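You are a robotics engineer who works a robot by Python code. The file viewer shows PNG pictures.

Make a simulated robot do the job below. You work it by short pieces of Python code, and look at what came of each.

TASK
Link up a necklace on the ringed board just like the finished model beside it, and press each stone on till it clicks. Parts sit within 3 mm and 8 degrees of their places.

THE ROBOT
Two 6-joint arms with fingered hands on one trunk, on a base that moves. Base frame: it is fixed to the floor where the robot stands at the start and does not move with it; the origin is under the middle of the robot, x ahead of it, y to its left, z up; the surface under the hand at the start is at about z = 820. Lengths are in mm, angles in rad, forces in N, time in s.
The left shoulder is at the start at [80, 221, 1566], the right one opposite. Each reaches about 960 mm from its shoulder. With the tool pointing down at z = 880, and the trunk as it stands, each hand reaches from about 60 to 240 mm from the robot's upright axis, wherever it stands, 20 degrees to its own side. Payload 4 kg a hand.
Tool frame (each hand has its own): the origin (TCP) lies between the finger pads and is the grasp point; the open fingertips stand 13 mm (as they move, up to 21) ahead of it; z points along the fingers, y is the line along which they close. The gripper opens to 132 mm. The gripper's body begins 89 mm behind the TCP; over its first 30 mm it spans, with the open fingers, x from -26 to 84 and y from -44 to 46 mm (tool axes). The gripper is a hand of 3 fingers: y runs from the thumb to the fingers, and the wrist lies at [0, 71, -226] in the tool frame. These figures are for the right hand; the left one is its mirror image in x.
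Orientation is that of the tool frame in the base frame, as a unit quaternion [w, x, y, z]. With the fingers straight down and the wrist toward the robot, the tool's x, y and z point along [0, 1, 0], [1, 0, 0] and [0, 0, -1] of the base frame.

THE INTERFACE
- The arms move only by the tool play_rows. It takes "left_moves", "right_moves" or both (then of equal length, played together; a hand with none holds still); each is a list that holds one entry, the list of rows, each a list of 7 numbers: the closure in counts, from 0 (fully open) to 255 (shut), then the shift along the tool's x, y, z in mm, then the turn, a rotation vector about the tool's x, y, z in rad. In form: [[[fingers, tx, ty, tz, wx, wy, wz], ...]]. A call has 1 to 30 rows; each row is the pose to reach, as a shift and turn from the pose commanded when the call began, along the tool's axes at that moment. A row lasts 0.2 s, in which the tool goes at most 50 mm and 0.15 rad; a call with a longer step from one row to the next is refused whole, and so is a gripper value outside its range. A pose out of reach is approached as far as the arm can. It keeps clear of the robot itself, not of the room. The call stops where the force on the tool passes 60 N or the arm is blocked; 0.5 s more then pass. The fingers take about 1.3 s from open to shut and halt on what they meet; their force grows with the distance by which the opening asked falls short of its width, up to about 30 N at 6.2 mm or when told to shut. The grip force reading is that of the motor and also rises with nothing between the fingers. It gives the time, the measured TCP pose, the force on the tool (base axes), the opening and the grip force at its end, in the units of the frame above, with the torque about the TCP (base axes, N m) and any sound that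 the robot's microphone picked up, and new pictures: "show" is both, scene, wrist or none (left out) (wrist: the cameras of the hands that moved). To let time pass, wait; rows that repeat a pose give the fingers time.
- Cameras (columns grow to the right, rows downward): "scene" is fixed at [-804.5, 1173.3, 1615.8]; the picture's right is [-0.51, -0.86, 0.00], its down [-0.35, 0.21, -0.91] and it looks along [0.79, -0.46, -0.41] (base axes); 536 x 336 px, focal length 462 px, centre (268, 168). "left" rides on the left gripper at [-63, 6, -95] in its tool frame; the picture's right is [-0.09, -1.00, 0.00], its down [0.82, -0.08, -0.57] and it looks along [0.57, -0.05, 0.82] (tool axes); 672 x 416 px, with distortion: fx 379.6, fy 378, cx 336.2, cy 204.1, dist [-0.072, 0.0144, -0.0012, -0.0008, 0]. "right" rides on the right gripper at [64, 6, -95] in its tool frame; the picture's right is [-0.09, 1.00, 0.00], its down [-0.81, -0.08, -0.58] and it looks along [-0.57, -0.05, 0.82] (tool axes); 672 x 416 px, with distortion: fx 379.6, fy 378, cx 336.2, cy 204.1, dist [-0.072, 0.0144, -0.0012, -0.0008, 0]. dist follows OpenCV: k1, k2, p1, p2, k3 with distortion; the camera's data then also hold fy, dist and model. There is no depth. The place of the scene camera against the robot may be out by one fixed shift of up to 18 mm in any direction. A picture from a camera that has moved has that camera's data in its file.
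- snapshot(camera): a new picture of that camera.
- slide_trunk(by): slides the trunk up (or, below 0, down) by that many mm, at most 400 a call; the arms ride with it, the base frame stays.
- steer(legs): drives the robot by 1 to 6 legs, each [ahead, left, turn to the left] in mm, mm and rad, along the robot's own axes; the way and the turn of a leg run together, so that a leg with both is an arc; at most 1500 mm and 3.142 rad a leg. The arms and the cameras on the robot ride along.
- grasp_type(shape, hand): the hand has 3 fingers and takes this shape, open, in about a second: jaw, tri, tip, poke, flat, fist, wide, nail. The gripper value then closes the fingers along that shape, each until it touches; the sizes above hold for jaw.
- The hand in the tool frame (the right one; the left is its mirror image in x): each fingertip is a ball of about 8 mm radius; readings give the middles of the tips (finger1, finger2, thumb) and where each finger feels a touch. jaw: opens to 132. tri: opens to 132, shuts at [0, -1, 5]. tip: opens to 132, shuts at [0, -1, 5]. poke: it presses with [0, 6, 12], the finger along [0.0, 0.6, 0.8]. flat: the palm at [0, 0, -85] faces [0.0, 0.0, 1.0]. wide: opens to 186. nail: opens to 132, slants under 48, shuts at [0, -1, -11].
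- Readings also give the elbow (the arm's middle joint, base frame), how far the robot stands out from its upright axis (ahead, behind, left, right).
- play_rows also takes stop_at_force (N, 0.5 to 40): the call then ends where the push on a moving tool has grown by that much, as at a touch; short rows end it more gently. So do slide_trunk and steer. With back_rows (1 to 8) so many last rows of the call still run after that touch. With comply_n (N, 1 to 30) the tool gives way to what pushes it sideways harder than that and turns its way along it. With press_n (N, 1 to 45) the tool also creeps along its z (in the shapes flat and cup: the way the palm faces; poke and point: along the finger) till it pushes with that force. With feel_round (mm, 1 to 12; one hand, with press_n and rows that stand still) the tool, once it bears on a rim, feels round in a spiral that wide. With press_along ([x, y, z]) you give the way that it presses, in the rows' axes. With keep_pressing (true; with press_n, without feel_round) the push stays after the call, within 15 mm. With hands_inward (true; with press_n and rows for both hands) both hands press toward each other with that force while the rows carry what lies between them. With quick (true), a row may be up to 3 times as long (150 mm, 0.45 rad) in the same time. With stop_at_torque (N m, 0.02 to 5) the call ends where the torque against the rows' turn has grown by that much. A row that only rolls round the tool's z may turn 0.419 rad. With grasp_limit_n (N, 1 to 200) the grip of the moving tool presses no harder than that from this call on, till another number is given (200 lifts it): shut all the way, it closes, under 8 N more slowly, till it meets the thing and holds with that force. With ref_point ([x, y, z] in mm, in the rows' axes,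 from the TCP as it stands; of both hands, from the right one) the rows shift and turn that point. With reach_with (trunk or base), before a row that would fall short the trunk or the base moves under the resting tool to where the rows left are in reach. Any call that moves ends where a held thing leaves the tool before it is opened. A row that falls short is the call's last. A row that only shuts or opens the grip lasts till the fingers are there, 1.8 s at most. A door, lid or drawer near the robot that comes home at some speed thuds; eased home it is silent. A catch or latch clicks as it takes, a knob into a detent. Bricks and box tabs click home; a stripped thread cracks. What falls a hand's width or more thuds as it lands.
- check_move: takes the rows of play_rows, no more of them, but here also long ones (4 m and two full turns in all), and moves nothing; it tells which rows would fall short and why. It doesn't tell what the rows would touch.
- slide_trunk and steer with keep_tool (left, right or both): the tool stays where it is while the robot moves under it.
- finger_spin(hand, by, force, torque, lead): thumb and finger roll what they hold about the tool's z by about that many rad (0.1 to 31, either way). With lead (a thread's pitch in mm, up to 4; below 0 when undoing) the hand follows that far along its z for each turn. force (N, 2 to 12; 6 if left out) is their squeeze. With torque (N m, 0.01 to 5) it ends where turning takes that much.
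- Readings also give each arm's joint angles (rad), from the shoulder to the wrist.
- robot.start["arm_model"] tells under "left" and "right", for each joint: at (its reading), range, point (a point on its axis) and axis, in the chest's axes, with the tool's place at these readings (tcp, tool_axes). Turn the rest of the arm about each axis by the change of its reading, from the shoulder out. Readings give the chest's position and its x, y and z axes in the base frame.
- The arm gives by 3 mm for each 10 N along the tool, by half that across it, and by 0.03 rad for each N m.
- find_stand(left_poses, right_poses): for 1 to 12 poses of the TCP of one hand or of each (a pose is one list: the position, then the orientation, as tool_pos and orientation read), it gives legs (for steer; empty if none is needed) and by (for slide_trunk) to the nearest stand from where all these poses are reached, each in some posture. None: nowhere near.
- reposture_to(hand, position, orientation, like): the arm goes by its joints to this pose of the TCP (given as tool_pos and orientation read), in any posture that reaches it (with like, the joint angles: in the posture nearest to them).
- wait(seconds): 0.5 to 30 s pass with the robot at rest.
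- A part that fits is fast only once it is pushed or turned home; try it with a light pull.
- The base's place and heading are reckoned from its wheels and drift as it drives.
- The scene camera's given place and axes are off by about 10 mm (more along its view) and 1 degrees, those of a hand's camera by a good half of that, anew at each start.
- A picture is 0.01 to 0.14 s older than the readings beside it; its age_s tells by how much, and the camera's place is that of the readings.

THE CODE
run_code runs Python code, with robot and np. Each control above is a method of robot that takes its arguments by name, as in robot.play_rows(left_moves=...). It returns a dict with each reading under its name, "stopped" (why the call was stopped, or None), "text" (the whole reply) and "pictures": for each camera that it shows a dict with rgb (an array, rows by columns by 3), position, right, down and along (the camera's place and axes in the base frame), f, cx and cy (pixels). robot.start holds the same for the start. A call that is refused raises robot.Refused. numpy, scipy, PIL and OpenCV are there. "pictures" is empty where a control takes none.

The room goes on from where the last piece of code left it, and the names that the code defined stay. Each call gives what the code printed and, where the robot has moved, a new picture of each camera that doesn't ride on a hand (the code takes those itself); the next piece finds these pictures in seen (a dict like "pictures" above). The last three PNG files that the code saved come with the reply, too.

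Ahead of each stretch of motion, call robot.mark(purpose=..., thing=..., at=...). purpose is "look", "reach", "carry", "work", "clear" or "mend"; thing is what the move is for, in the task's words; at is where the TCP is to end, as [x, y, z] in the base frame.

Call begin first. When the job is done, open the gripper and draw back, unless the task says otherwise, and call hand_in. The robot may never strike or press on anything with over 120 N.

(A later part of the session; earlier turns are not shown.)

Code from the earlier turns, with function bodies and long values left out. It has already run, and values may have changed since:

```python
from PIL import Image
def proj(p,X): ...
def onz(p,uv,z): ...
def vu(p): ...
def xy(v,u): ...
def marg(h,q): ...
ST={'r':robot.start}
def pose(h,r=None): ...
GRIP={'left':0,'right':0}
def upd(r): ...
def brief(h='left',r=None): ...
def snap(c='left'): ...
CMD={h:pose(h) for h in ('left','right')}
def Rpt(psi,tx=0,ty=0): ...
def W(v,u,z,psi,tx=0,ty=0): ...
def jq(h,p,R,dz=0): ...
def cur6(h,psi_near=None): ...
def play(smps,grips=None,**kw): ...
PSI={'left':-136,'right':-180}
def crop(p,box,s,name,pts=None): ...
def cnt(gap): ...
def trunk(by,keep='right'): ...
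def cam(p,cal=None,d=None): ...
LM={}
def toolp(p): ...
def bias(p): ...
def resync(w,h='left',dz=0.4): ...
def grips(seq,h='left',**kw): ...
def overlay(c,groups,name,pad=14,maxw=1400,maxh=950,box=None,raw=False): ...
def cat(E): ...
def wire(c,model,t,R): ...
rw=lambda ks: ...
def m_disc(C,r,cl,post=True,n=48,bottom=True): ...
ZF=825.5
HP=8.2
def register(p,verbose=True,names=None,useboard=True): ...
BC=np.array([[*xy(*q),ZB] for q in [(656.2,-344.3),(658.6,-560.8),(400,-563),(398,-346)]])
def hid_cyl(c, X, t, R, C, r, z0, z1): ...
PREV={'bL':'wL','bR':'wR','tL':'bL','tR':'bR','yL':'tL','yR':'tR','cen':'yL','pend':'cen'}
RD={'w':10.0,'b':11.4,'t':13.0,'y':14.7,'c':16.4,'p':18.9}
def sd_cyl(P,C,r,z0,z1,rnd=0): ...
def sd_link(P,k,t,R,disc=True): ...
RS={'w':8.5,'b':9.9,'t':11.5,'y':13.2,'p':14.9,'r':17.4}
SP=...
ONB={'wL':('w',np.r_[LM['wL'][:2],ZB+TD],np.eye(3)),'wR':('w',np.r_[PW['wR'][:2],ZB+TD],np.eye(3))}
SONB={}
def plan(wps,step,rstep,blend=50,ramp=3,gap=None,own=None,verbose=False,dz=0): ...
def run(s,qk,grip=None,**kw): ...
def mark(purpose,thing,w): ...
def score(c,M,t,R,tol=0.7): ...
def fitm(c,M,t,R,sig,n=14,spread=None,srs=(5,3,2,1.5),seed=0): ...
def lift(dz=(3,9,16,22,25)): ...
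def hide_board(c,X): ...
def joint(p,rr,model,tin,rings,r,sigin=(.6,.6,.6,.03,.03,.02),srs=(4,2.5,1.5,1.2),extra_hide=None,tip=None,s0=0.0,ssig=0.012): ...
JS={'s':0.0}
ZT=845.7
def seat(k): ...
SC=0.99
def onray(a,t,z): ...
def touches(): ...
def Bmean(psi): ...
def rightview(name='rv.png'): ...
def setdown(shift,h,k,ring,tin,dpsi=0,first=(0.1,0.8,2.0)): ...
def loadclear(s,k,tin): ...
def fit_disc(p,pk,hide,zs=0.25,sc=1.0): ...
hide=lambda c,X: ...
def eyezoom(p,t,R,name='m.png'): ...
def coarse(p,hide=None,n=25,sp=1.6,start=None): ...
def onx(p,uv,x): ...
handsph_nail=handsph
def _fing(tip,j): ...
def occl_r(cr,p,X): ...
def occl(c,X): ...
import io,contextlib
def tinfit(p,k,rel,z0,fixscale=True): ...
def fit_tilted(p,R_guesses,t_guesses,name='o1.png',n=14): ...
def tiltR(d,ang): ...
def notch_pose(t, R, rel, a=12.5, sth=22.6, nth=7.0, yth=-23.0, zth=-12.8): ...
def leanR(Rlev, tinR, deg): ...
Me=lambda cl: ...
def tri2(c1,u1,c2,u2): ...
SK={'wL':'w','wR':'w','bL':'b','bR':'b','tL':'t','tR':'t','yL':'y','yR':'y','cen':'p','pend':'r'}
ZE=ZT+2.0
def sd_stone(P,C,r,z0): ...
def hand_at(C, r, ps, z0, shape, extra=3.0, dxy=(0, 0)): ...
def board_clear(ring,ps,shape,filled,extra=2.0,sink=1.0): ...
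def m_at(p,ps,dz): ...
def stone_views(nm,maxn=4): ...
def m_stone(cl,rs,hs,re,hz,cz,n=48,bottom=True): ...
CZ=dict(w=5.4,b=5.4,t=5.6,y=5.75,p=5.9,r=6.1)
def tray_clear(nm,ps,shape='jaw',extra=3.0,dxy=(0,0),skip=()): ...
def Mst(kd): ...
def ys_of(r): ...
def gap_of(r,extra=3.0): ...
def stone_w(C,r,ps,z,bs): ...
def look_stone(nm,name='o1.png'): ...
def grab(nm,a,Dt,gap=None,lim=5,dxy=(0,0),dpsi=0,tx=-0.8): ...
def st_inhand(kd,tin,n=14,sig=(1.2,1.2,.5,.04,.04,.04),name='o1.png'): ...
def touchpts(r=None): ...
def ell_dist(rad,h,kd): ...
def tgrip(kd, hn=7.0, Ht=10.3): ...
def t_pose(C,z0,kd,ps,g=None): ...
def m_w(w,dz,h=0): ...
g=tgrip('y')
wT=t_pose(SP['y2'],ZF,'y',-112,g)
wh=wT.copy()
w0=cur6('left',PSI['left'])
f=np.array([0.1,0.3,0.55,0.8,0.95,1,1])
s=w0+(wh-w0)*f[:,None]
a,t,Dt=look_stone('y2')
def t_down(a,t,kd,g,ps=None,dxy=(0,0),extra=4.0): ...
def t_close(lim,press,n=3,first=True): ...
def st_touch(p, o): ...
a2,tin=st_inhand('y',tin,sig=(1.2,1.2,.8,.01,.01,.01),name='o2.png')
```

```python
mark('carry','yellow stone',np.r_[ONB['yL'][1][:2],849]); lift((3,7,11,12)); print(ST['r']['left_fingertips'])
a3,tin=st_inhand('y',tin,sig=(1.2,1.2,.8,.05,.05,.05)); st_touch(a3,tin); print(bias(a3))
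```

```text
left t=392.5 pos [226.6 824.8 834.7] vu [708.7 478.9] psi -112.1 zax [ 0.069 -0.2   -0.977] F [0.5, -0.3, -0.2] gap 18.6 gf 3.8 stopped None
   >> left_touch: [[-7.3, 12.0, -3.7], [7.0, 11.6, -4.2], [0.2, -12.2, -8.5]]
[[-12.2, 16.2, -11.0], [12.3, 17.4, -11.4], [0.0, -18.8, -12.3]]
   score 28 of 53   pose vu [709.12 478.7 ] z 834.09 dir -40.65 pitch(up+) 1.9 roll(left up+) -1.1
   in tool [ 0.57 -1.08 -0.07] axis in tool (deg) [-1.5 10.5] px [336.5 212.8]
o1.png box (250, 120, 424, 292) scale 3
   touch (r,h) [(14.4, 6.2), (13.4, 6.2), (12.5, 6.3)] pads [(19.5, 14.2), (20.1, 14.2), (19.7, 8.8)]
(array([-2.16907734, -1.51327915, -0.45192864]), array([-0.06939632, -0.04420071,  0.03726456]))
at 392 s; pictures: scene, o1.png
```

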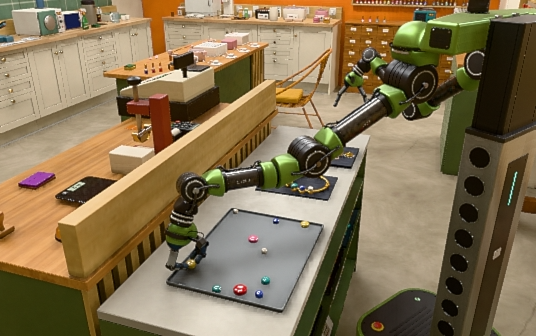

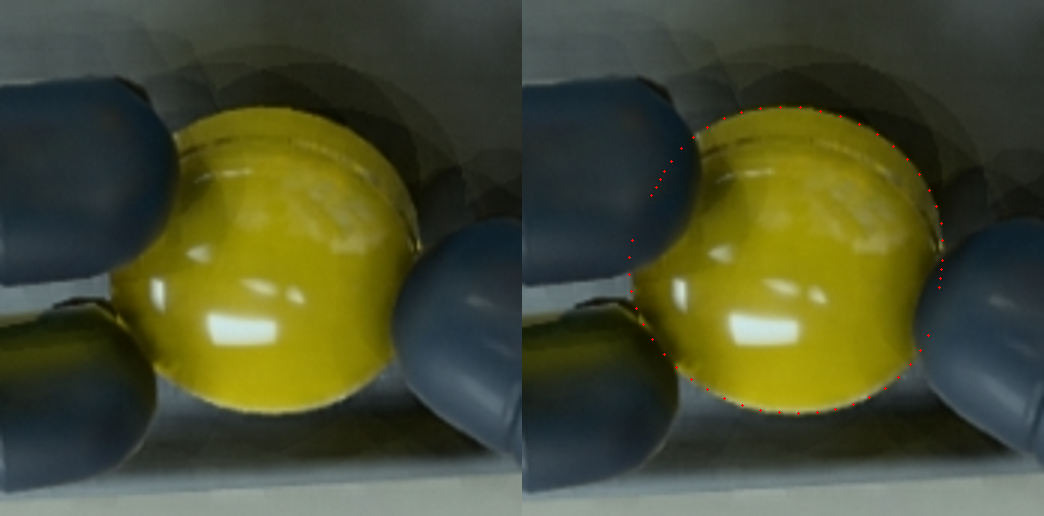

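```python
w0=cur6('left',PSI['left']); w1=W(655,195,w0[2]+0.5,-128,w0[4]); px0=proj(cam(a3),toolp(a3)[0]+toolp(a3)[1]@(tin[0]+tin[1]@[0,0,7]))
s,m,qk=plan([w1],step=30,rstep=5,blend=20,ramp=4,gap=20,own='y2'); run(s,qk,grasp_limit_n=3.5); print(ST['r']['left_fingertips'])
if not ST['r']['stopped']: SP.pop('y2')
a4,tin2=st_inhand('y',tin,sig=(1.2,1.2,.8,.05,.05,.05)); st_touch(a4,tin2)
A_=crop(a3,(270,140,410,280),5,None); B_=crop(a4,(270,140,410,280),5,None); Image.fromarray(np.hstack([A_,B_])).save('o2.png')
```

```text
rows 14 margin 0.14 max step 29 mm 0.028 rad
   least clearance ('rim', 13.1) at row 0
   over the model z>= None
left t=396.4 pos [369.5 575.  834.4] vu [654.7 196.3] psi -127.9 zax [ 0.015 -0.211 -0.977] F [0.3, 0.3, 0.6] gap 18.9 gf 3.7 stopped None
   >> left_touch: [[-7.4, 10.7, -3.8], [7.1, 12.3, -4.2], [0.2, -13.4, -8.2]]
[[-12.2, 16.2, -11.0], [12.3, 17.4, -11.4], [0.0, -18.8, -12.3]]
   score 26 of 53   pose vu [655.11 196.83] z 833.09 dir -56.35 pitch(up+) 2.1 roll(left up+) -2.5
   in tool [ 0.67 -0.98  0.23] axis in tool (deg) [-1.   9.1] px [336.7 212.7]
o1.png box (250, 120, 424, 291) scale 3
   touch (r,h) [(13.5, 6.0), (14.0, 6.4), (13.6, 6.4)] pads [(19.7, 14.0), (20.2, 14.2), (19.6, 9.5)]
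at 396 s; pictures: scene, o1.png, o2.png
```

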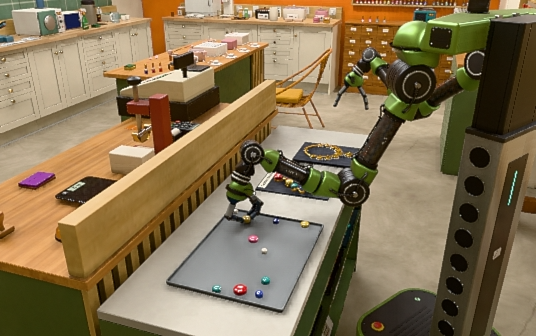

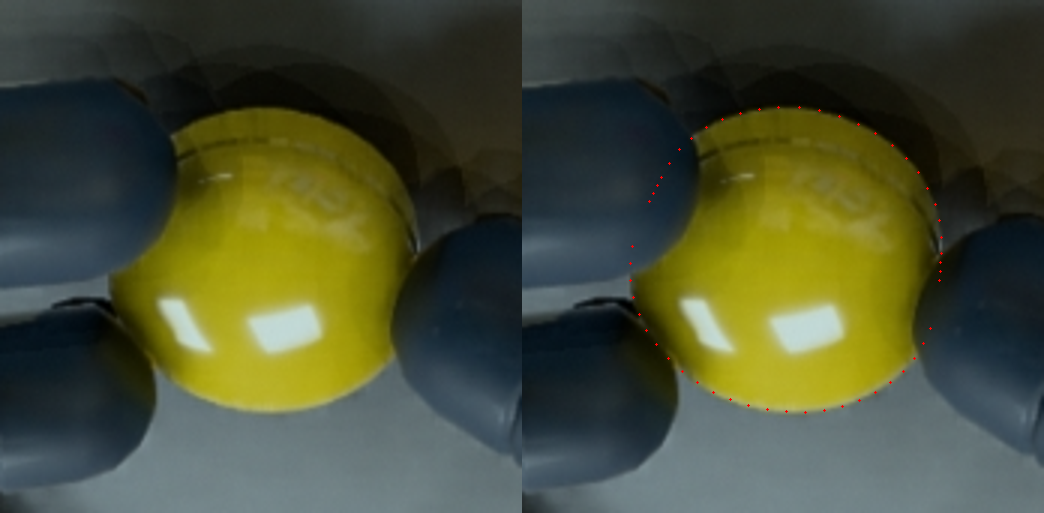

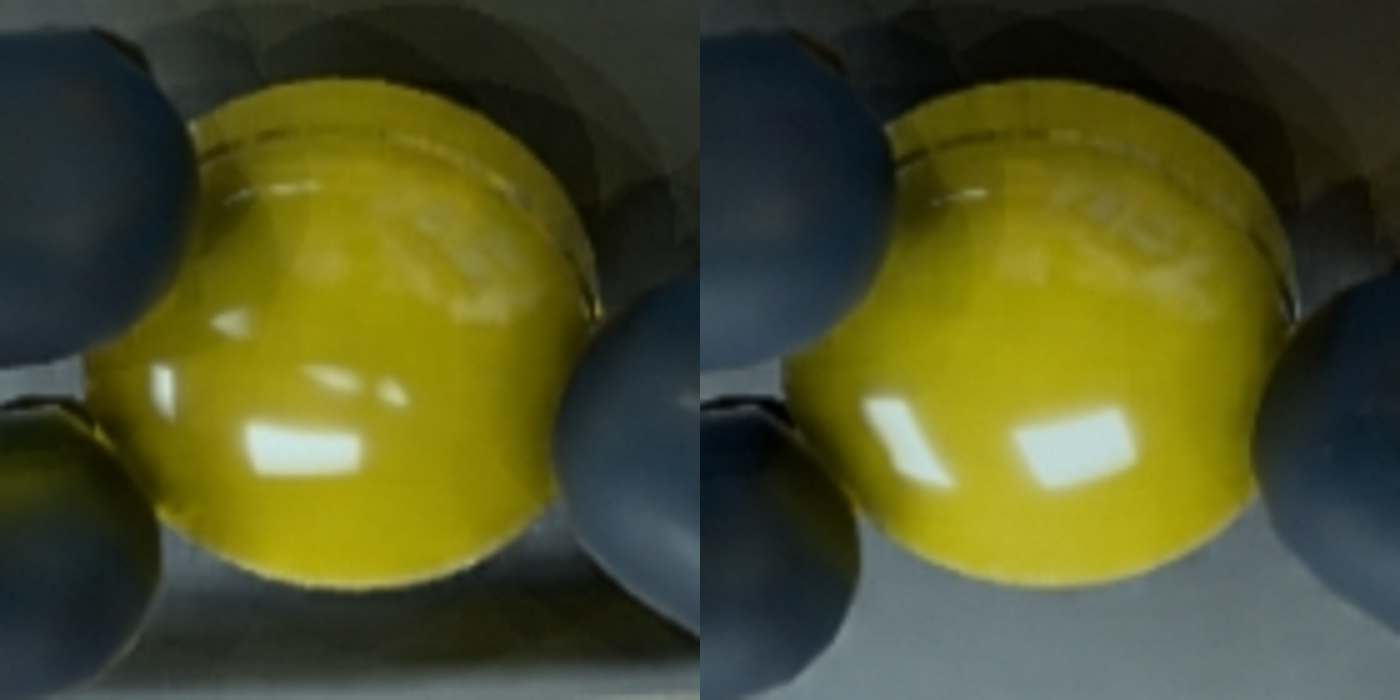

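```python
trunk(45); tin=tin2; print(touches())
def st_place_w(tin,C,zb,ps,a):
    Rt=Rpt(ps,-a); return np.r_[np.r_[C[:2],zb]-Rt@tin[0],ps,-a,0]
def t_clear(ring,ps,kd=None,extra=2.0,sink=0.0,filled=None,g=None):
    kd=SK[ring]; g=g or tgrip(kd); w=t_pose(ONB[ring][1],ZE-sink,kd,ps,g); S=handsph_nail(g['gap']+2*extra+0.2); P=w[:3]+S[:,:3]@Rpt(*w[3:]).T; rad=S[:,3]; D={}
    for nm,(k_,t_,R_) in ONB.items():
        if nm!=ring: D[nm]=(sd_link(P,k_,t_,R_)-rad).min()
    for nm in (SONB if filled is None else filled):
        if nm!=ring: D['S'+nm]=(sd_stone(P,ONB[nm][1],RS[SK[nm]],ZE)-rad).min()
    o=sorted(D,key=D.get)[:2]; return [(k_,round(float(D[k_]),1)) for k_ in o]
for ps in (-175,-185,-195,-205): print(ps,t_clear('yL',ps))
b0=bias(a4); print(vu(b0[0]),b0[0][2],b0[1])
ring='yL'; ps=-190; wh=st_place_w(tin,ONB[ring][1],ZT+HP+28,ps,10.5); wh[:3]-=np.r_[xy(-2,-0.5),-0.7]
w0=cur6('left',PSI['left']); wps=[W(600,20,883,-147,-8),W(535,-200,884,-170,-8),wh]
s,m,qk=plan(wps,step=30,rstep=5,blend=30,ramp=4,gap=20,verbose=True)
```

```text
trunk [-589.0, 251.0] [97.0, -90.3, 1337.5] None
left t=397.6 pos [369.  574.7 877.6] vu [654.1 196.4] psi -127.9 zax [ 0.015 -0.211 -0.977] F [0.0, 0.3, -0.3] gap 18.9 gf 3.0 stopped None
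   >> left_touch: [[-6.9, 11.2, -3.8], [7.0, 11.6, -4.1], [0.2, -12.5, -8.4]]
right t=397.6 pos [ 818.4 -220.8  990.7] vu [ 477.8 -700.1] psi -179.8 zax [-0.173  0.195 -0.966] F [-0.2, -0.2, -0.1] gap 132.0 gf 0.1 stopped None
   >> left_touch: [[-6.9, 11.2, -3.8], [7.0, 11.6, -4.1], [0.2, -12.5, -8.4]]
3
-175 [('tL', 8.0), ('cen', 9.4)]
-185 [('cen', 10.5), ('tL', 11.1)]
-195 [('cen', 10.8), ('tL', 14.4)]
-205 [('cen', 10.7), ('tL', 17.9)]
[-0.97701391  1.52194861] -1.685958203649875 [ 0.20433045 -0.0129044   0.25326992]
[654. 193.] [ 880. -128.  -12.   -0.] [ 0.92  0.32  0.    1.73 -0.25 -1.62 -2.65] 0.35
[652. 184.] [ 880. -129.  -12.   -0.] [ 0.9   0.3   0.    1.76 -0.25 -1.62 -2.66] 0.35
[646. 166.] [ 881. -131.  -11.   -0.] [ 0.87  0.27  0.    1.8  -0.25 -1.63 -2.66] 0.34
[638. 140.] [ 881. -134.  -11.   -0.] [ 0.82  0.22  0.    1.87 -0.26 -1.64 -2.66] 0.34
[629. 113.] [ 882. -137.  -10.   -0.] [ 0.76  0.18  0.    1.92 -0.27 -1.65 -2.66] 0.34
[621.  85.] [ 882. -140.  -10.   -0.] [ 0.7   0.14  0.    1.97 -0.28 -1.65 -2.66] 0.35
[612.  58.] [ 882. -143.   -9.   -0.] [ 0.63  0.11  0.    2.02 -0.29 -1.65 -2.65] 0.35
[603.  31.] [ 883. -146.   -8.   -0.] [ 0.56  0.08  0.    2.06 -0.31 -1.66 -2.63] 0.35
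[595.   3.] [ 883. -149.   -8.   -0.] [ 0.49  0.06  0.    2.08 -0.32 -1.66 -2.62] 0.34
[587. -25.] [ 883. -152.   -8.    0.] [ 0.41  0.04  0.    2.1  -0.33 -1.67 -2.6 ] 0.34
[579. -52.] [ 883. -155.   -8.    0.] [ 0.34  0.03  0.    2.11 -0.34 -1.68 -2.58] 0.33
[571. -80.] [ 883. -157.   -8.    0.] [ 0.26  0.03  0.    2.12 -0.35 -1.69 -2.56] 0.32
[ 562. -107.] [ 884. -160.   -8.    0.] [ 0.18  0.03  0.    2.12 -0.37 -1.7  -2.54] 0.31
[ 554. -135.] [ 884. -163.   -8.    0.] [ 0.11  0.03  0.    2.11 -0.38 -1.7  -2.52] 0.3
[ 546. -162.] [ 884. -166.   -8.    0.] [ 0.03  0.05  0.    2.1  -0.39 -1.71 -2.5 ] 0.3
[ 538. -190.] [ 884. -169.   -8.    0.] [-0.04  0.06  0.    2.08 -0.4  -1.71 -2.48] 0.29
[ 531. -218.] [ 884. -172.   -8.    0.] [-0.1   0.09  0.    2.05 -0.4  -1.72 -2.47] 0.29
[ 525. -246.] [ 884. -174.   -9.    0.] [-0.16  0.12  0.    2.01 -0.4  -1.72 -2.45] 0.29
[ 519. -274.] [ 884. -177.   -9.    0.] [-0.22  0.16  0.    1.96 -0.4  -1.72 -2.44] 0.29
[ 513. -302.] [ 884. -180.   -9.    0.] [-0.27  0.2   0.    1.91 -0.4  -1.71 -2.43] 0.29
[ 507. -330.] [ 883. -182.  -10.    0.] [-0.32  0.24  0.    1.85 -0.4  -1.7  -2.42] 0.3
[ 501. -358.] [ 883. -185.  -10.    0.] [-0.36  0.28  0.    1.79 -0.39 -1.69 -2.42] 0.32
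[ 495. -385.] [ 883. -187.  -10.    0.] [-0.4   0.33  0.    1.72 -0.39 -1.67 -2.41] 0.33
[ 491. -404.] [ 883. -189.  -10.    0.] [-0.43  0.36  0.    1.67 -0.38 -1.66 -2.41] 0.35
[ 489. -413.] [ 883. -190.  -10.    0.] [-0.44  0.38  0.    1.65 -0.38 -1.65 -2.41] 0.36
[ 489. -415.] [ 883. -190.  -10.    0.] [-0.44  0.38  0.    1.64 -0.38 -1.65 -2.41] 0.36
  audit: n 26 min margin 0.29 at 17 max joint step 0.08
   rows 26 margin 0.29 max step 29 mm 0.053 rad
   least clearance ('BtL', 30.5) at row 22
   over the model z>= 883.0
at 398 s; pictures: scene
```

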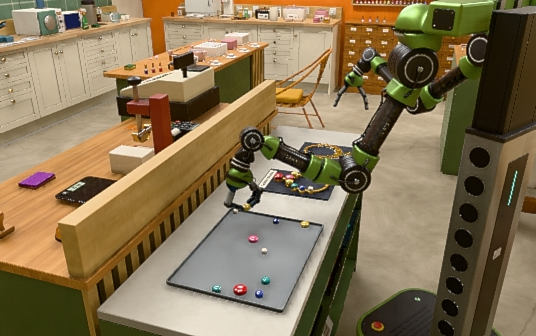

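```python
run(s,qk); print(touches())
def hide_stone(c,X,t,R,kd): return hid_cyl(c,X,t,R,[0,0],RS[kd]+0.5,0,11)
def st_measure(kd,ring,tin,fitpost=True,useright=True,zsig=0.5):
    p,tin1=st_inhand(kd,tin,name=None,sig=(.8,.8,zsig,.03,.03,.03),n=8)
    hide_=lambda c,X,p_:hide_stone(c,X,toolp(p_)[0]+toolp(p_)[1]@tin1[0],toolp(p_)[1]@tin1[1],kd)
    ks=coarse(p,hide_,n=12); rr=None
    if useright: rr=snap('right'); register(rr,useboard=False,verbose=False)
    t,R,o=joint(p,rr,Mst(kd),tin1,ks,RS[kd],sigin=(.4,.4,.4,.02,.02,.01),srs=(2,1.5,1.2),extra_hide=lambda c,X,t,R:hide_stone(c,X,t,R,kd)|hide_board(c,X),tip=None,s0=0.0,ssig=0.008)
    c=cam(p); k_,P,RP=ONB[ring]
    if fitpost:
        M0=lambda cl:(lambda X,T:(X*SC,T))(*cat(m_disc([0,0],RD[k_],cl/SC,bottom=False)))
        def Mv(cl):
            X,T=M0(cl); m_=~hide_stone(c,X+P,t,R,kd); return X[m_],T[m_]
        with contextlib.redirect_stdout(io.StringIO()): P2,_=fitm(c,Mv,P,np.eye(3),sig=(.7,.7,.02,.001,.001,.001),n=10,srs=(3,2,1.5))
        print('   post refit moves',vu(P2-P).round(2),'score %.0f of %d'%(score(c,Mv,P2,np.eye(3)),len(Mv(c['position']-P2)[0])),'post - ring',vu(P2-LM[ring]).round(2))
    else: P2=P
    print('   stone - post',vu(t-P2).round(2),'bottom over tip %.2f over seat %.2f'%(t[2]-ZT-HP,t[2]-ZE),'bias',vu(bias(p)[0]).round(2),bias(p)[0][2].round(2))
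    Mp=lambda cl:(lambda X,T:(X*SC,T))(*cat(m_disc([0,0],RD[k_],cl/SC,bottom=False)))
    G_=[t+(wire(c,Mst(kd),t,R)-t)*(1+JS['s']),rw(ks),wire(c,Mp,P2,np.eye(3))]; al=proj(c,np.vstack([G_[0],G_[2]]))
    overlay(c,G_,'o1.png',box=(max(0,int(al[:,0].min())-45),max(0,int(al[:,1].min())-20),min(672,int(al[:,0].max())+45),min(416,int(al[:,1].max())+20)),raw=True,maxw=1500)
    if useright:
        cr=cam(rr); uv=proj(cr,(t+P2)/2+[0,0,5]).astype(int); overlay(cr,[wire(cr,Mst(kd),t,R),P2+[0,0,HP]],'o2.png',box=(uv[0]-40,uv[1]-36,uv[0]+40,uv[1]+36),raw=True,maxw=1100)
    return p,t,R,o,P2
if not ST['r']['stopped']: a5,t,R,tin5,P2=st_measure('y',ring,tin)
```

```text
left t=401.0 pos [492.9 282.9 882.3] vu [ 558.4 -105.8] psi -160.3 zax [-0.072 -0.123 -0.99 ] F [0.3, -0.6, 0.5] gap 6.9 gf 0.1 stopped stopped in row 15 (left hand): the held thing left the tool; the commanded pose is now the measured one
0
at 401 s; pictures: scene
```

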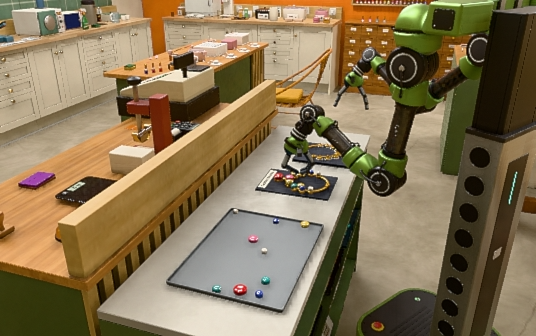

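```python
print(ST['r']['text'])
a=snap('left'); crop(a,(0,0,672,416),2,'o1.png'); sc=snap('scene'); crop(sc,(230,130,380,240),8,'o2.png'); rr=snap('right'); crop(rr,(170,280,420,416),5,'o3.png')
```

```text
clock: 401.0
left_tool_pos: [492.9, 282.9, 882.3]
left_orientation: [0.069, 0.964, -0.256, -0.019]
left_force: [0.3, -0.6, 0.5]
left_moment: [0.01, 0.02, -0.01]
left_finger_gap: 6.9
left_grasp_force: 0.1
left_shape: nail
left_fingertips: [[-11.9, 10.5, -11.4], [12.2, 11.7, -11.6], [0.7, -11.7, -11.3]]
left_joint angles: [0.183, 0.003, 0.0, 2.14, -0.365, -1.7, -2.543]
left_elbow: [180.2, 151.9, 960.4]
right_tool_pos: [818.2, -221.7, 990.7]
right_orientation: [-0.053, 0.901, -0.413, -0.119]
right_force: [0.6, -0.4, -0.6]
right_moment: [0.02, 0.03, -0.02]
right_finger_gap: 132.0
right_grasp_force: 0.0
right_shape: jaw
right_fingertips: [[11.6, 74.0, 5.8], [-12.0, 74.1, 4.9], [0.2, -75.0, 3.8]]
right_joint angles: [0.162, 0.726, 0.0, 1.337, 0.618, -1.616, 2.674]
right_elbow: [478.6, -305.2, 1082.3]
left joints allow a turn about the tool's z of: [0.524, -0.524]
trunk travel left (down, up): [-590.0, 250.0]
robot x, y, heading: [96.7, -89.0, 0.142]
stands out: [775.0, 290.0, 386.0, 374.0]
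chest position: [96.9, -90.7, 1337.3]
chest axes: [[0.9903, 0.1388, -0.0026], [-0.1389, 0.9903, -0.0005], [0.0025, 0.0008, 1.0]]
stopped in row 15 (left hand): the held thing left the tool; the commanded pose is now the measured one
at 401 s; pictures: o1.png, o2.png, o3.png
```

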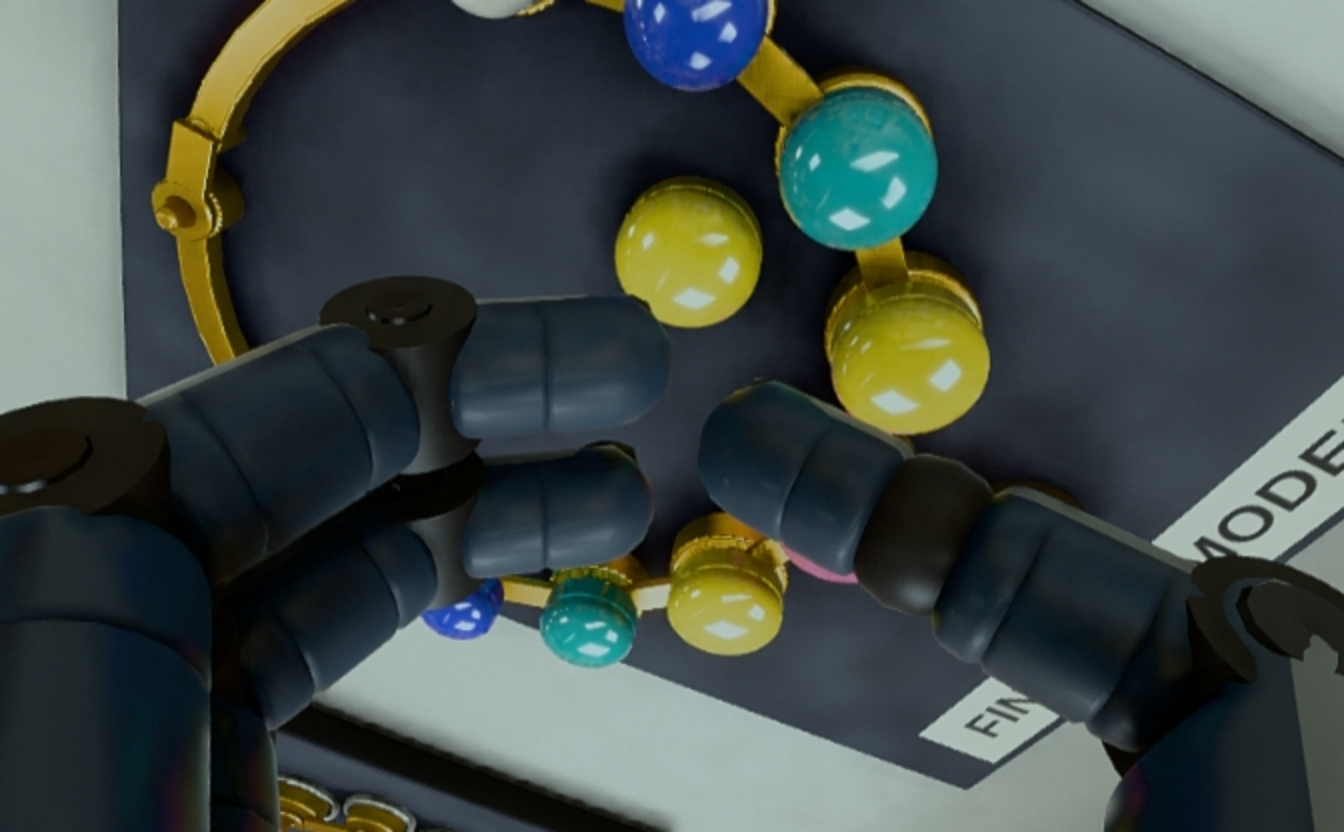

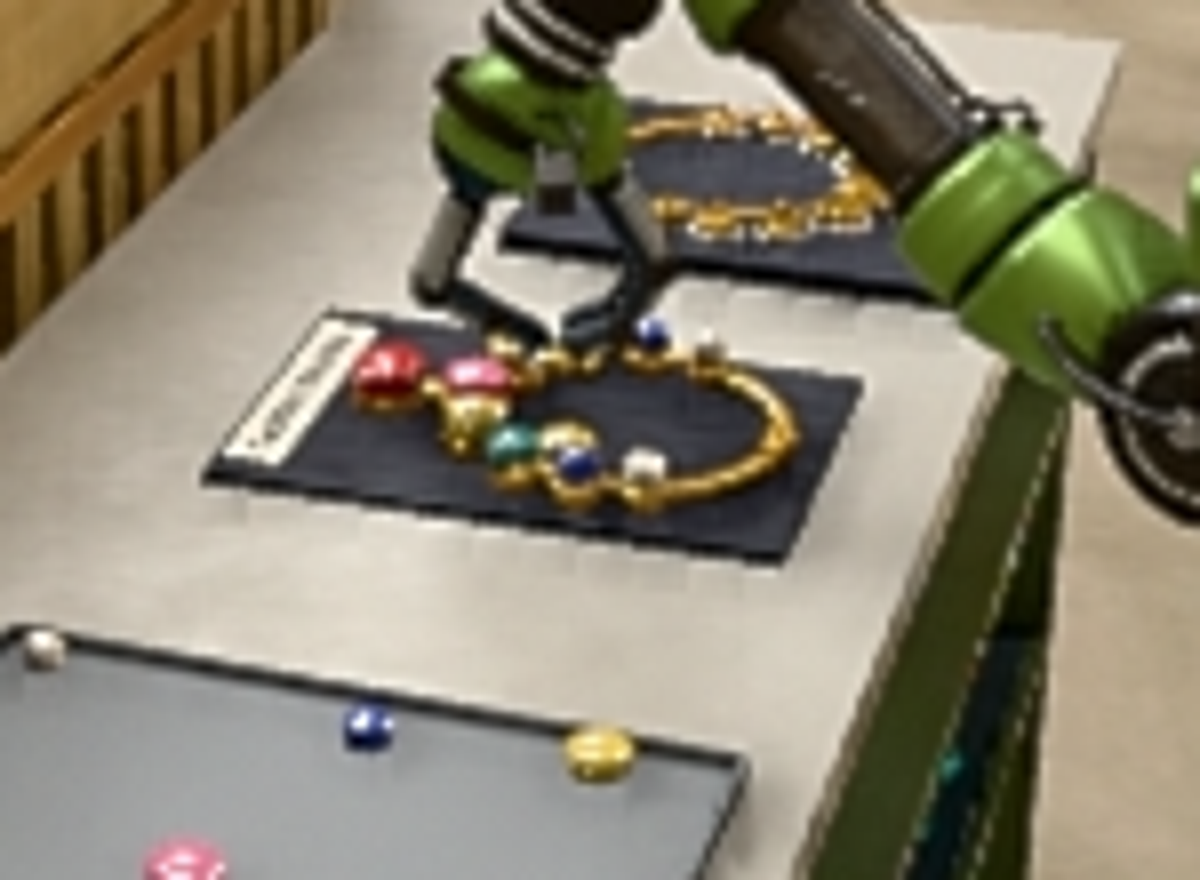

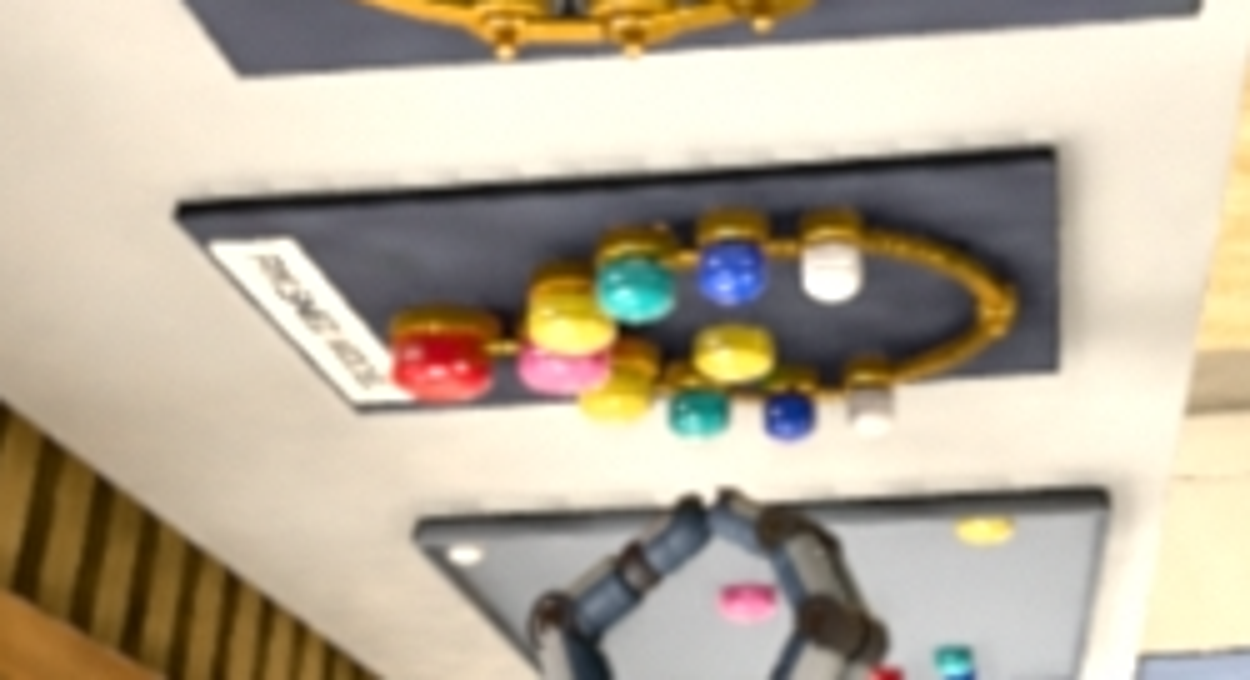

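```python
am=a; c=cam(am); register(rr,useboard=False,verbose=False); cr=cam(rr)
def R2px(x,y): return (170+x/5-0.5,280+y/5-0.5)
def L2px(x,y): return (x/2-0.5,y/2-0.5)
X,e1,e2=tri2(c,L2px(688,252),cr,R2px(733,352)); print('dropped',vu(X).round(1),X[2].round(1),e1,e2)
t,R=fitm(c,Mst('y'),X-[0,0,7],np.eye(3),sig=(3,3,3,.001,.001,.001),n=24); ty_=t
for nm,kd,ul,ur in (('teal near','t',(858,168),(700,412)),('yellow near','y',(908,358),(612,398)),('blue near','b',(696,20),(790,412)),('yellow far','y',(726,600),(572,318)),('teal far','t',(588,618),(636,288))):
    X,e1,e2=tri2(c,L2px(*ul),cr,R2px(*ur)); print(nm,vu(X).round(1),X[2].round(1),e1,e2,end=''); fitm(c,Mst(kd),X-[0,0,7],np.eye(3),sig=(3,3,2,.001,.001,.001),n=16)
for nm,ur in (('board corner',(178,215)),('board corner',(1055,160)),('board corner',(1058,370)),('board corner',(358,410))): print(nm,vu(onz(cr,np.array(R2px(*ur)),828)[0]).round(1))
for ul in ((125,200),(968,788),(1080,2),(1343,158),(510,618)): print('edge',vu(onz(c,np.array(L2px(*ul)),828)[0]).round(1))
for ul in ((175,212),(230,80),(330,0),(225,350)): print('band',vu(onz(c,np.array(L2px(*ul)),839)[0]).round(1))
print('ring board',BC if 'BC' in globals() else None,[vu(x).round(1) for x in BC])
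```

```text
dropped [ 554.2 -107.1] 834.3 [0.1  0.07] [ 0.15 -0.02]
   score 41 of 53   pose vu [ 554.45 -106.79] z 830.78 dir -40.59 pitch(up+) 0.0 roll(left up+) 0.0
teal near [571.1 -76.2] 845.8 [-0.27 -0.19] [-0.33  0.08]   score 48 of 52   pose vu [570.71 -76.22] z 842.91 dir -40.59 pitch(up+) -0.0 roll(left up+) 0.0
yellow near [ 597.6 -101.3] 846.4 [0.55 0.43] [ 0.76 -0.36]   score 38 of 53   pose vu [ 597.31 -101.45] z 842.19 dir -40.59 pitch(up+) -0.0 roll(left up+) 0.0
blue near [538.6 -68.3] 844.8 [-0.38 -0.25] [-0.43 -0.01]   score 23 of 48   pose vu [538.63 -67.62] z 840.25 dir -40.59 pitch(up+) 0.0 roll(left up+) 0.0
yellow far [ 599.4 -178.5] 845.1 [-0.14 -0.13] [-0.3   0.15]   score 44 of 55   pose vu [ 599.37 -178.48] z 841.27 dir -40.59 pitch(up+) 0.0 roll(left up+) -0.0
teal far [ 573.1 -204.1] 845.4 [0.09 0.07] [ 0.21 -0.07]   score 36 of 55   pose vu [ 573.83 -205.  ] z 841.12 dir -40.59 pitch(up+) 0.0 roll(left up+) -0.0
board corner [ 714.2 -237.8]
board corner [ 439.6 -243.5]
board corner [436.1 -47.3]
board corner [711.9 -41.1]
edge [ 438.3 -156.5]
edge [ 716.9 -235.5]
edge [591.7 -41.1]
edge [646.8 -39.7]
edge [ 556.9 -240.2]
band [ 457.5 -145.5]
band [ 466.4 -113.3]
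band [482.  -92.1]
band [ 470.7 -175.1]
ring board [[ 723.28042219  166.27815061  835.9       ]
 [ 866.85144966    2.38654933  835.9       ]
 [ 675.32841678 -163.96203379  835.9       ]
 [ 530.37801353    1.11197238  835.9       ]] [array([ 657.4, -344.3]), array([ 659.9, -562.2]), array([ 406.2, -563.9]), array([ 403.5, -344.2])]
at 401 s; pictures: none, as the robot has not moved
```

```python
ZM=829.8
obs={'tL':(570.7,-76.2),'yL':(597.3,-101.4),'yR':(599.4,-178.5),'tR':(573.8,-205.0),'bL':(538.6,-67.8)}
A_=np.array([vu(LM[k_]) for k_ in ('tR','yR','yL','tL','bR')]); B_=np.array([obs[k_] for k_ in ('tL','yL','yR','tR','bL')])
ca,cb=A_.mean(0),B_.mean(0); U_,_,Vt=np.linalg.svd((A_-ca).T@(B_-cb)); Rm=U_@Vt; print(np.round((A_-ca)@Rm+cb-B_,1),np.linalg.det(Rm))
MOD={k_:xy(*((vu(LM[k_])-ca)@Rm+cb)) for k_ in list(SK)+['clasp']}; print({k_:vu(x).round().tolist() for k_,x in MOD.items()})
bandv=[(482,-92),(466.4,-113.3),(457.5,-145.5),(470.7,-175.1),(486,-195)]; band=[MOD['wR']]+[xy(*x) for x in bandv]+[MOD['wL']]
def sd_seg(P,A,B,hw,z0,z1):
    d=B-A; s_=np.clip((P[:,:2]-A)@d/(d@d),0,1); a_=np.linalg.norm(P[:,:2]-A-s_[:,None]*d,axis=1)-hw; b_=np.maximum(z0-P[:,2],P[:,2]-z1)
    return np.hypot(np.maximum(a_,0),np.maximum(b_,0))+np.minimum(np.maximum(a_,b_),0)
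def model_d(P):
    D={}
    for k_,kd in SK.items(): D['m'+k_]=np.minimum(sd_stone(P,MOD[k_],RS[kd],ZM+10.8),sd_cyl(P,np.r_[MOD[k_],0],RS[kd]+1.3,ZM,ZM+8.7))
    D['arms']=np.min([sd_seg(P,MOD[k_],MOD[p_],3.7,ZM+8.5,ZM+10.8) for k_,p_ in list(PREV.items())+[('cen','yR')]],0)
    D['band']=np.min([sd_seg(P,band[i],band[i+1],4.5,ZM,ZM+11) for i in range(len(band)-1)]+[sd_cyl(P,np.r_[MOD['clasp'],0],7,ZM,ZM+17)],0); return D
def model_clear(w,gap,f=None):
    S=(f or handsph_nail)(gap); P=w[:3]+S[:,:3]@Rpt(*w[3:]).T; D={k_:float((d-S[:,3]).min()) for k_,d in model_d(P).items()}; o=min(D,key=D.get); return round(D[o],1),o
G_=[np.vstack([wire(c,Mst(kd),np.r_[MOD[k_],ZM+10.8],np.eye(3)) for k_,kd in SK.items()]),np.array([np.r_[x,ZM+10.5] for x in band]),wire(c,Mst('y'),onray(am,ty_,ZM),np.eye(3))]
overlay(c,G_,'o1.png',box=(0,0,672,416)); ys=onray(am,ty_+[0,0,7],ZM+7)-[0,0,7]; print(vu(ys))
for ps in range(-215,-60,15):
    o=[]
    for lab,h,tx,gp in (('L',0,0,26),('T',0,-12,24.5),('raised',7,0,21)):
        R_t=Rpt(ps,tx); w=np.r_[ys+[0,0,h]-R_t@[0,0.3,-2.4 if tx==0 else 1.6],ps,tx,0]; q=jq('left',w[:3],R_t)
        o.append('%s %s m %.2f J7 %.2f'%(lab,model_clear(w,gp),marg('left',q),q[6]))
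    print(ps,' | '.join(o))
```

```text
[[ 0.  -0.2]
 [ 0.2 -0.3]
 [-0.   0. ]
 [ 0.1 -0.1]
 [-0.3  0.6]] 0.9999999999999998
{'wL': [511.0, -213.0], 'wR': [508.0, -72.0], 'bL': [542.0, -216.0], 'bR': [538.0, -67.0], 'tL': [574.0, -205.0], 'tR': [571.0, -76.0], 'yL': [599.0, -178.0], 'yR': [597.0, -102.0], 'cen': [609.0, -140.0], 'pend': [653.0, -139.0], 'clasp': [460.0, -144.0]}
o1.png box (0, 0, 672, 416) scale 2
[ 554.51832926 -107.22826251]
-215 L (-9.2, 'mbR') m 0.20 J7 2.80 | T (-9.6, 'mcen') m 0.14 J7 2.86 | raised (-5.9, 'mbR') m 0.19 J7 2.81
-200 L (-5.8, 'mwR') m -0.11 J7 3.11 | T (-7.9, 'mcen') m -0.12 J7 3.12 | raised (1.0, 'mwR') m -0.11 J7 3.11
-185 L (-9.0, 'myR') m 0.14 J7 -2.86 | T (-13.1, 'myR') m 0.09 J7 -2.91 | raised (-3.4, 'myR') m 0.14 J7 -2.86
-170 L (-11.5, 'myR') m 0.43 J7 -2.57 | T (-15.6, 'myR') m 0.34 J7 -2.66 | raised (-4.4, 'myR') m 0.42 J7 -2.58
-155 L (-7.3, 'myR') m 0.52 J7 -2.32 | T (-10.0, 'myR') m 0.38 J7 -2.42 | raised (-2.1, 'myR') m 0.50 J7 -2.33
-140 L (-7.7, 'mtR') m 0.37 J7 -2.10 | T (-7.5, 'mtR') m 0.28 J7 -2.19 | raised (-4.9, 'mtR') m 0.35 J7 -2.11
-125 L (-14.1, 'mtR') m 0.21 J7 -1.89 | T (-16.3, 'mtR') m 0.18 J7 -1.97 | raised (-8.2, 'mtR') m 0.20 J7 -1.91
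-110 L (-14.1, 'mtR') m 0.05 J7 -1.70 | T (-15.9, 'mtR') m 0.06 J7 -1.75 | raised (-8.3, 'mtR') m 0.04 J7 -1.72
-95 L (-7.4, 'mtR') m -0.10 J7 -1.51 | T (-7.2, 'mtR') m -0.06 J7 -1.52 | raised (-4.8, 'mtR') m -0.12 J7 -1.52
-80 L (-7.6, 'mbR') m -0.25 J7 -1.30 | T (-11.2, 'mbR') m -0.18 J7 -1.28 | raised (-1.4, 'mbR') m -0.26 J7 -1.32
-65 L (-10.0, 'mbR') m -0.38 J7 -1.06 | T (-15.1, 'mbR') m -0.29 J7 -1.02 | raised (-2.9, 'mbR') m -0.39 J7 -1.08
at 401 s; pictures: o1.png
```

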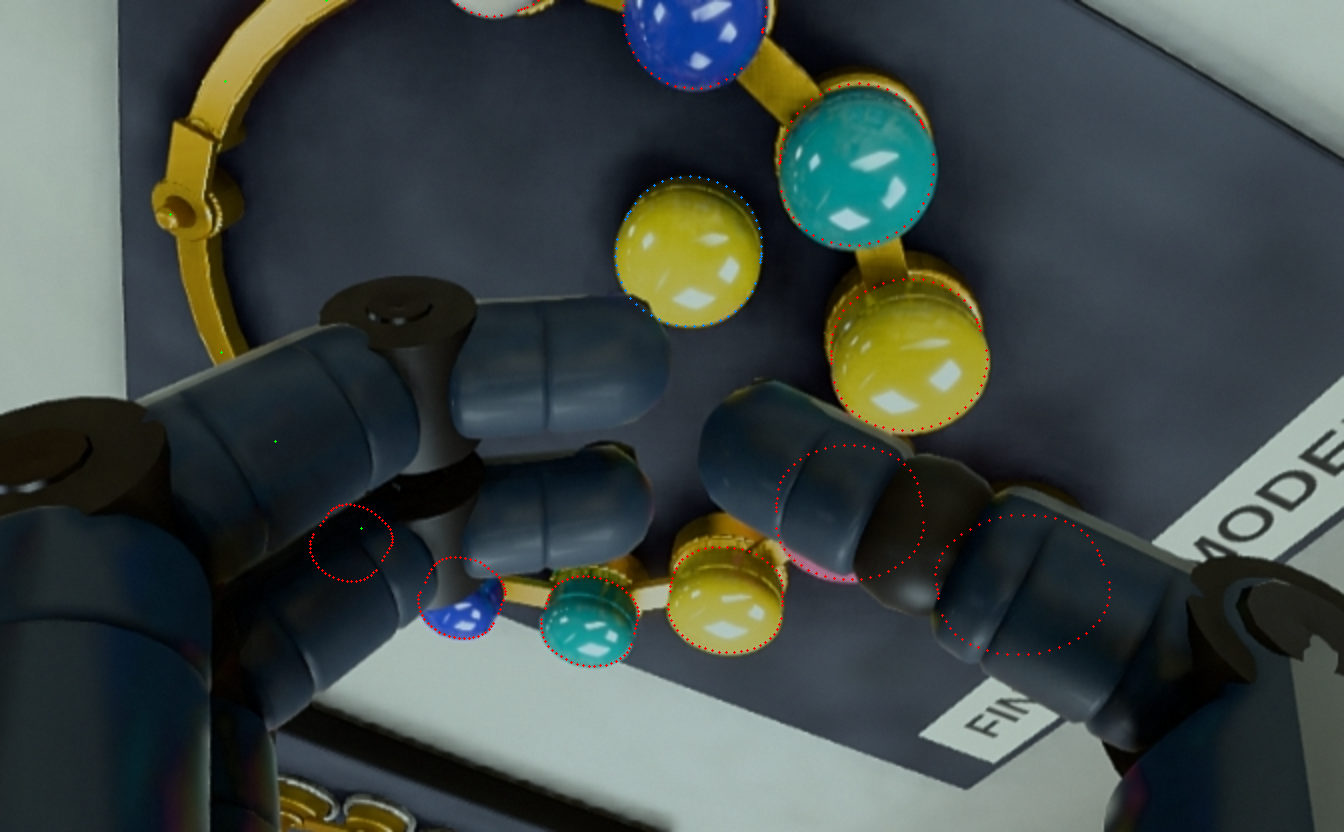

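```python
def cage(C,ps,tx,ty,ht,rt,ox,gap):
    # thumb pad middle at radius rt, height ht, shifted ox across; returns the pose
    R_t=Rpt(ps,tx,ty); Yh=Rpt(ps)[:,1]; Xh=Rpt(ps)[:,0]; TH_=np.r_[C[:2],ZM+ht]-Yh*rt+Xh*ox
    return np.r_[TH_-R_t@[0,-(gap/2+8.4),-12.7],ps,tx,ty]
res=[]
for ps in range(-190,-135,5):
  for tx in (0,4,8):
    for ox in (0,2):
      gap=23; w=cage(ys,ps,tx,0,17.5,17.5,ox,gap); F=w[:3]+np.array([[-12,gap/2+7.5,-11],[12,gap/2+7.5,-11]])@Rpt(*w[3:]).T
      S=handsph_nail(gap-3.2); S[:34,1]+=3.4; P=w[:3]+S[:,:3]@Rpt(*w[3:]).T; D={k_:float((d-S[:,3]).min()) for k_,d in model_d(P).items()}; o=min(D,key=D.get)
      res.append((round(D[o],1),o,ps,tx,ox,'finger r',np.linalg.norm(F[:,:2]-ys[:2],axis=1).round(1).tolist(),'h',(F[:,2]-ZM).round(1).tolist(),round(m_w(w,0),2)))
for x in sorted(res,reverse=True)[:14]: print(x)
print()
for C in ((535,-130),(528,-138),(520,-140),(535,-140)):
    print(C,[(ps,model_clear(np.r_[np.r_[xy(*C),ZM]-Rpt(ps)@[0,0.3,-2.4],ps,0,0],24),model_clear(t_pose(xy(*C),ZM,'y',ps),22)) for ps in (-160,-170,-180)])
```

```text
(1.4, 'myR', -150, 8, 2, 'finger r', [23.1, 25.1], 'h', [10.4, 10.4], np.float64(0.52))
(1.3, 'myR', -155, 8, 0, 'finger r', [24.0, 24.0], 'h', [10.4, 10.4], np.float64(0.59))
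(1.1, 'myR', -185, 8, 2, 'finger r', [23.1, 25.1], 'h', [10.4, 10.4], np.float64(0.2))
(0.8, 'myR', -190, 0, 2, 'finger r', [23.6, 25.6], 'h', [15.8, 15.8], np.float64(0.04))
(0.6, 'myR', -150, 4, 2, 'finger r', [23.4, 25.4], 'h', [13.1, 13.1], np.float64(0.49))
(0.5, 'myR', -155, 4, 0, 'finger r', [24.3, 24.3], 'h', [13.1, 13.1], np.float64(0.54))
(0.4, 'myR', -155, 8, 2, 'finger r', [23.1, 25.1], 'h', [10.4, 10.4], np.float64(0.58))
(0.4, 'myR', -160, 8, 0, 'finger r', [24.0, 24.0], 'h', [10.4, 10.4], np.float64(0.65))
(0.4, 'mtR', -145, 8, 2, 'finger r', [23.1, 25.1], 'h', [10.4, 10.4], np.float64(0.46))
(0.4, 'mtR', -150, 8, 0, 'finger r', [24.0, 24.0], 'h', [10.4, 10.4], np.float64(0.52))
(0.3, 'myR', -185, 4, 2, 'finger r', [23.4, 25.4], 'h', [13.1, 13.1], np.float64(0.17))
(0.2, 'myR', -180, 8, 2, 'finger r', [23.1, 25.1], 'h', [10.4, 10.4], np.float64(0.32))
(0.1, 'mtR', -150, 4, 0, 'finger r', [24.3, 24.3], 'h', [13.1, 13.1], np.float64(0.49))
(0.0, 'mtR', -145, 4, 2, 'finger r', [23.4, 25.4], 'h', [13.1, 13.1], np.float64(0.43))

(535, -130) [(-160, (2.2, 'myR'), (-6.9, 'myR')), (-170, (5.1, 'myR'), (-2.8, 'myR')), (-180, (5.1, 'mcen'), (-4.5, 'mcen'))]
(528, -138) [(-160, (5.4, 'band'), (-3.3, 'myR')), (-170, (6.6, 'band'), (-1.4, 'mcen')), (-180, (6.7, 'band'), (-4.1, 'mcen'))]
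(520, -140) [(-160, (0.5, 'band'), (-0.5, 'myR')), (-170, (1.8, 'band'), (1.5, 'mcen')), (-180, (2.6, 'band'), (-1.0, 'mcen'))]
(535, -140) [(-160, (6.4, 'myR'), (-2.8, 'myR')), (-170, (5.4, 'mcen'), (-4.0, 'mcen')), (-180, (4.0, 'mcen'), (-5.8, 'mcen'))]
at 401 s; pictures: none, as the robot has not moved
```

```python
w0=cur6('left',-160); PSI['left']=w0[3]; wc=cage(ys,-152,8,0,17.5,17.3,1,23); wh=wc.copy(); wh[2]+=16; wh[:3]-=Bmean(-152)
mark('mend','yellow stone',wc); s,m,qk=plan([wh],step=9,rstep=4,blend=5,ramp=2); print([model_clear(x,23)[0] for x in s])
run(s,qk,grip=np.interp(np.arange(len(s)),[-1,1],[cnt(8),cnt(23)]),grasp_limit_n=20); print(ST['r']['left_fingertips'])
def look_on_model(C,name='o1.png'):
    a=snap('left'); c=cam(a); off=[]
    for k_,kd in SK.items():
        X=np.r_[MOD[k_],ZM+10.8]; uv=proj(c,X+[0,0,7])
        if (X-c['position'])@c['along']>40 and 30<uv[0]<640 and 20<uv[1]<396 and occl(c,wire(c,Mst(kd),X,np.eye(3))).mean()<0.5:
            with contextlib.redirect_stdout(io.StringIO()): t,_=fitm(c,Mst(kd),X,np.eye(3),sig=(2,2,.05,.001,.001,.001),n=10)
            print('   ',k_,vu(t-X).round(1),'score %.0f'%score(c,Mst(kd),t,np.eye(3)))
    t,R=fitm(c,Mst('y'),np.r_[C[:2],ZM],np.eye(3),sig=(2.5,2.5,.6,.001,.001,.001),n=20)
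    overlay(c,[np.vstack([wire(c,Mst(kd),np.r_[MOD[k_],ZM+10.8],np.eye(3)) for k_,kd in SK.items() if (np.r_[MOD[k_],ZM]-c['position'])@c['along']>40]),np.array([np.r_[x,ZM+10.5] for x in band]),wire(c,Mst('y'),t,R)],name,box=(0,0,672,416)); return a,t
a,t=look_on_model(ys); print(vu(t),t[2],bias(a))
```

```text
rows 7 margin 0.32 max step 7 mm 0.064 rad
[30.4, 26.4, 21.7, 17.3, 13.2, 9.8, 9.1]
left t=402.9 pos [493.8 283.2 846.7] vu [ 559.3 -106.2] psi -151.9 zax [ 0.051  0.133 -0.99 ] F [0.5, -0.8, 0.5] gap 22.1 gf 0.0 stopped None
[[-12.3, 19.5, -10.8], [12.5, 18.4, -11.0], [-0.5, -19.9, -12.0]]
    bL [0.7 1.5] score 51
    bR [1.  1.2] score 27
    tL [0.5 1.5] score 47
    tR [0.8 1.2] score 38
    yL [0.6 1.4] score 43
    cen [0.6 1.2] score 40
    pend [0.1 1.4] score 21
   score 38 of 52   pose vu [ 554.71 -105.71] z 829.67 dir -40.59 pitch(up+) -0.0 roll(left up+) 0.0
o1.png box (0, 0, 672, 416) scale 2
[ 554.71427863 -105.71250288] 829.6714645928738 (array([ 0.94143766,  2.24380303, -1.90689422]), array([ 0.13813777,  0.18838067, -0.04061677]))
at 403 s; pictures: scene, o1.png
```

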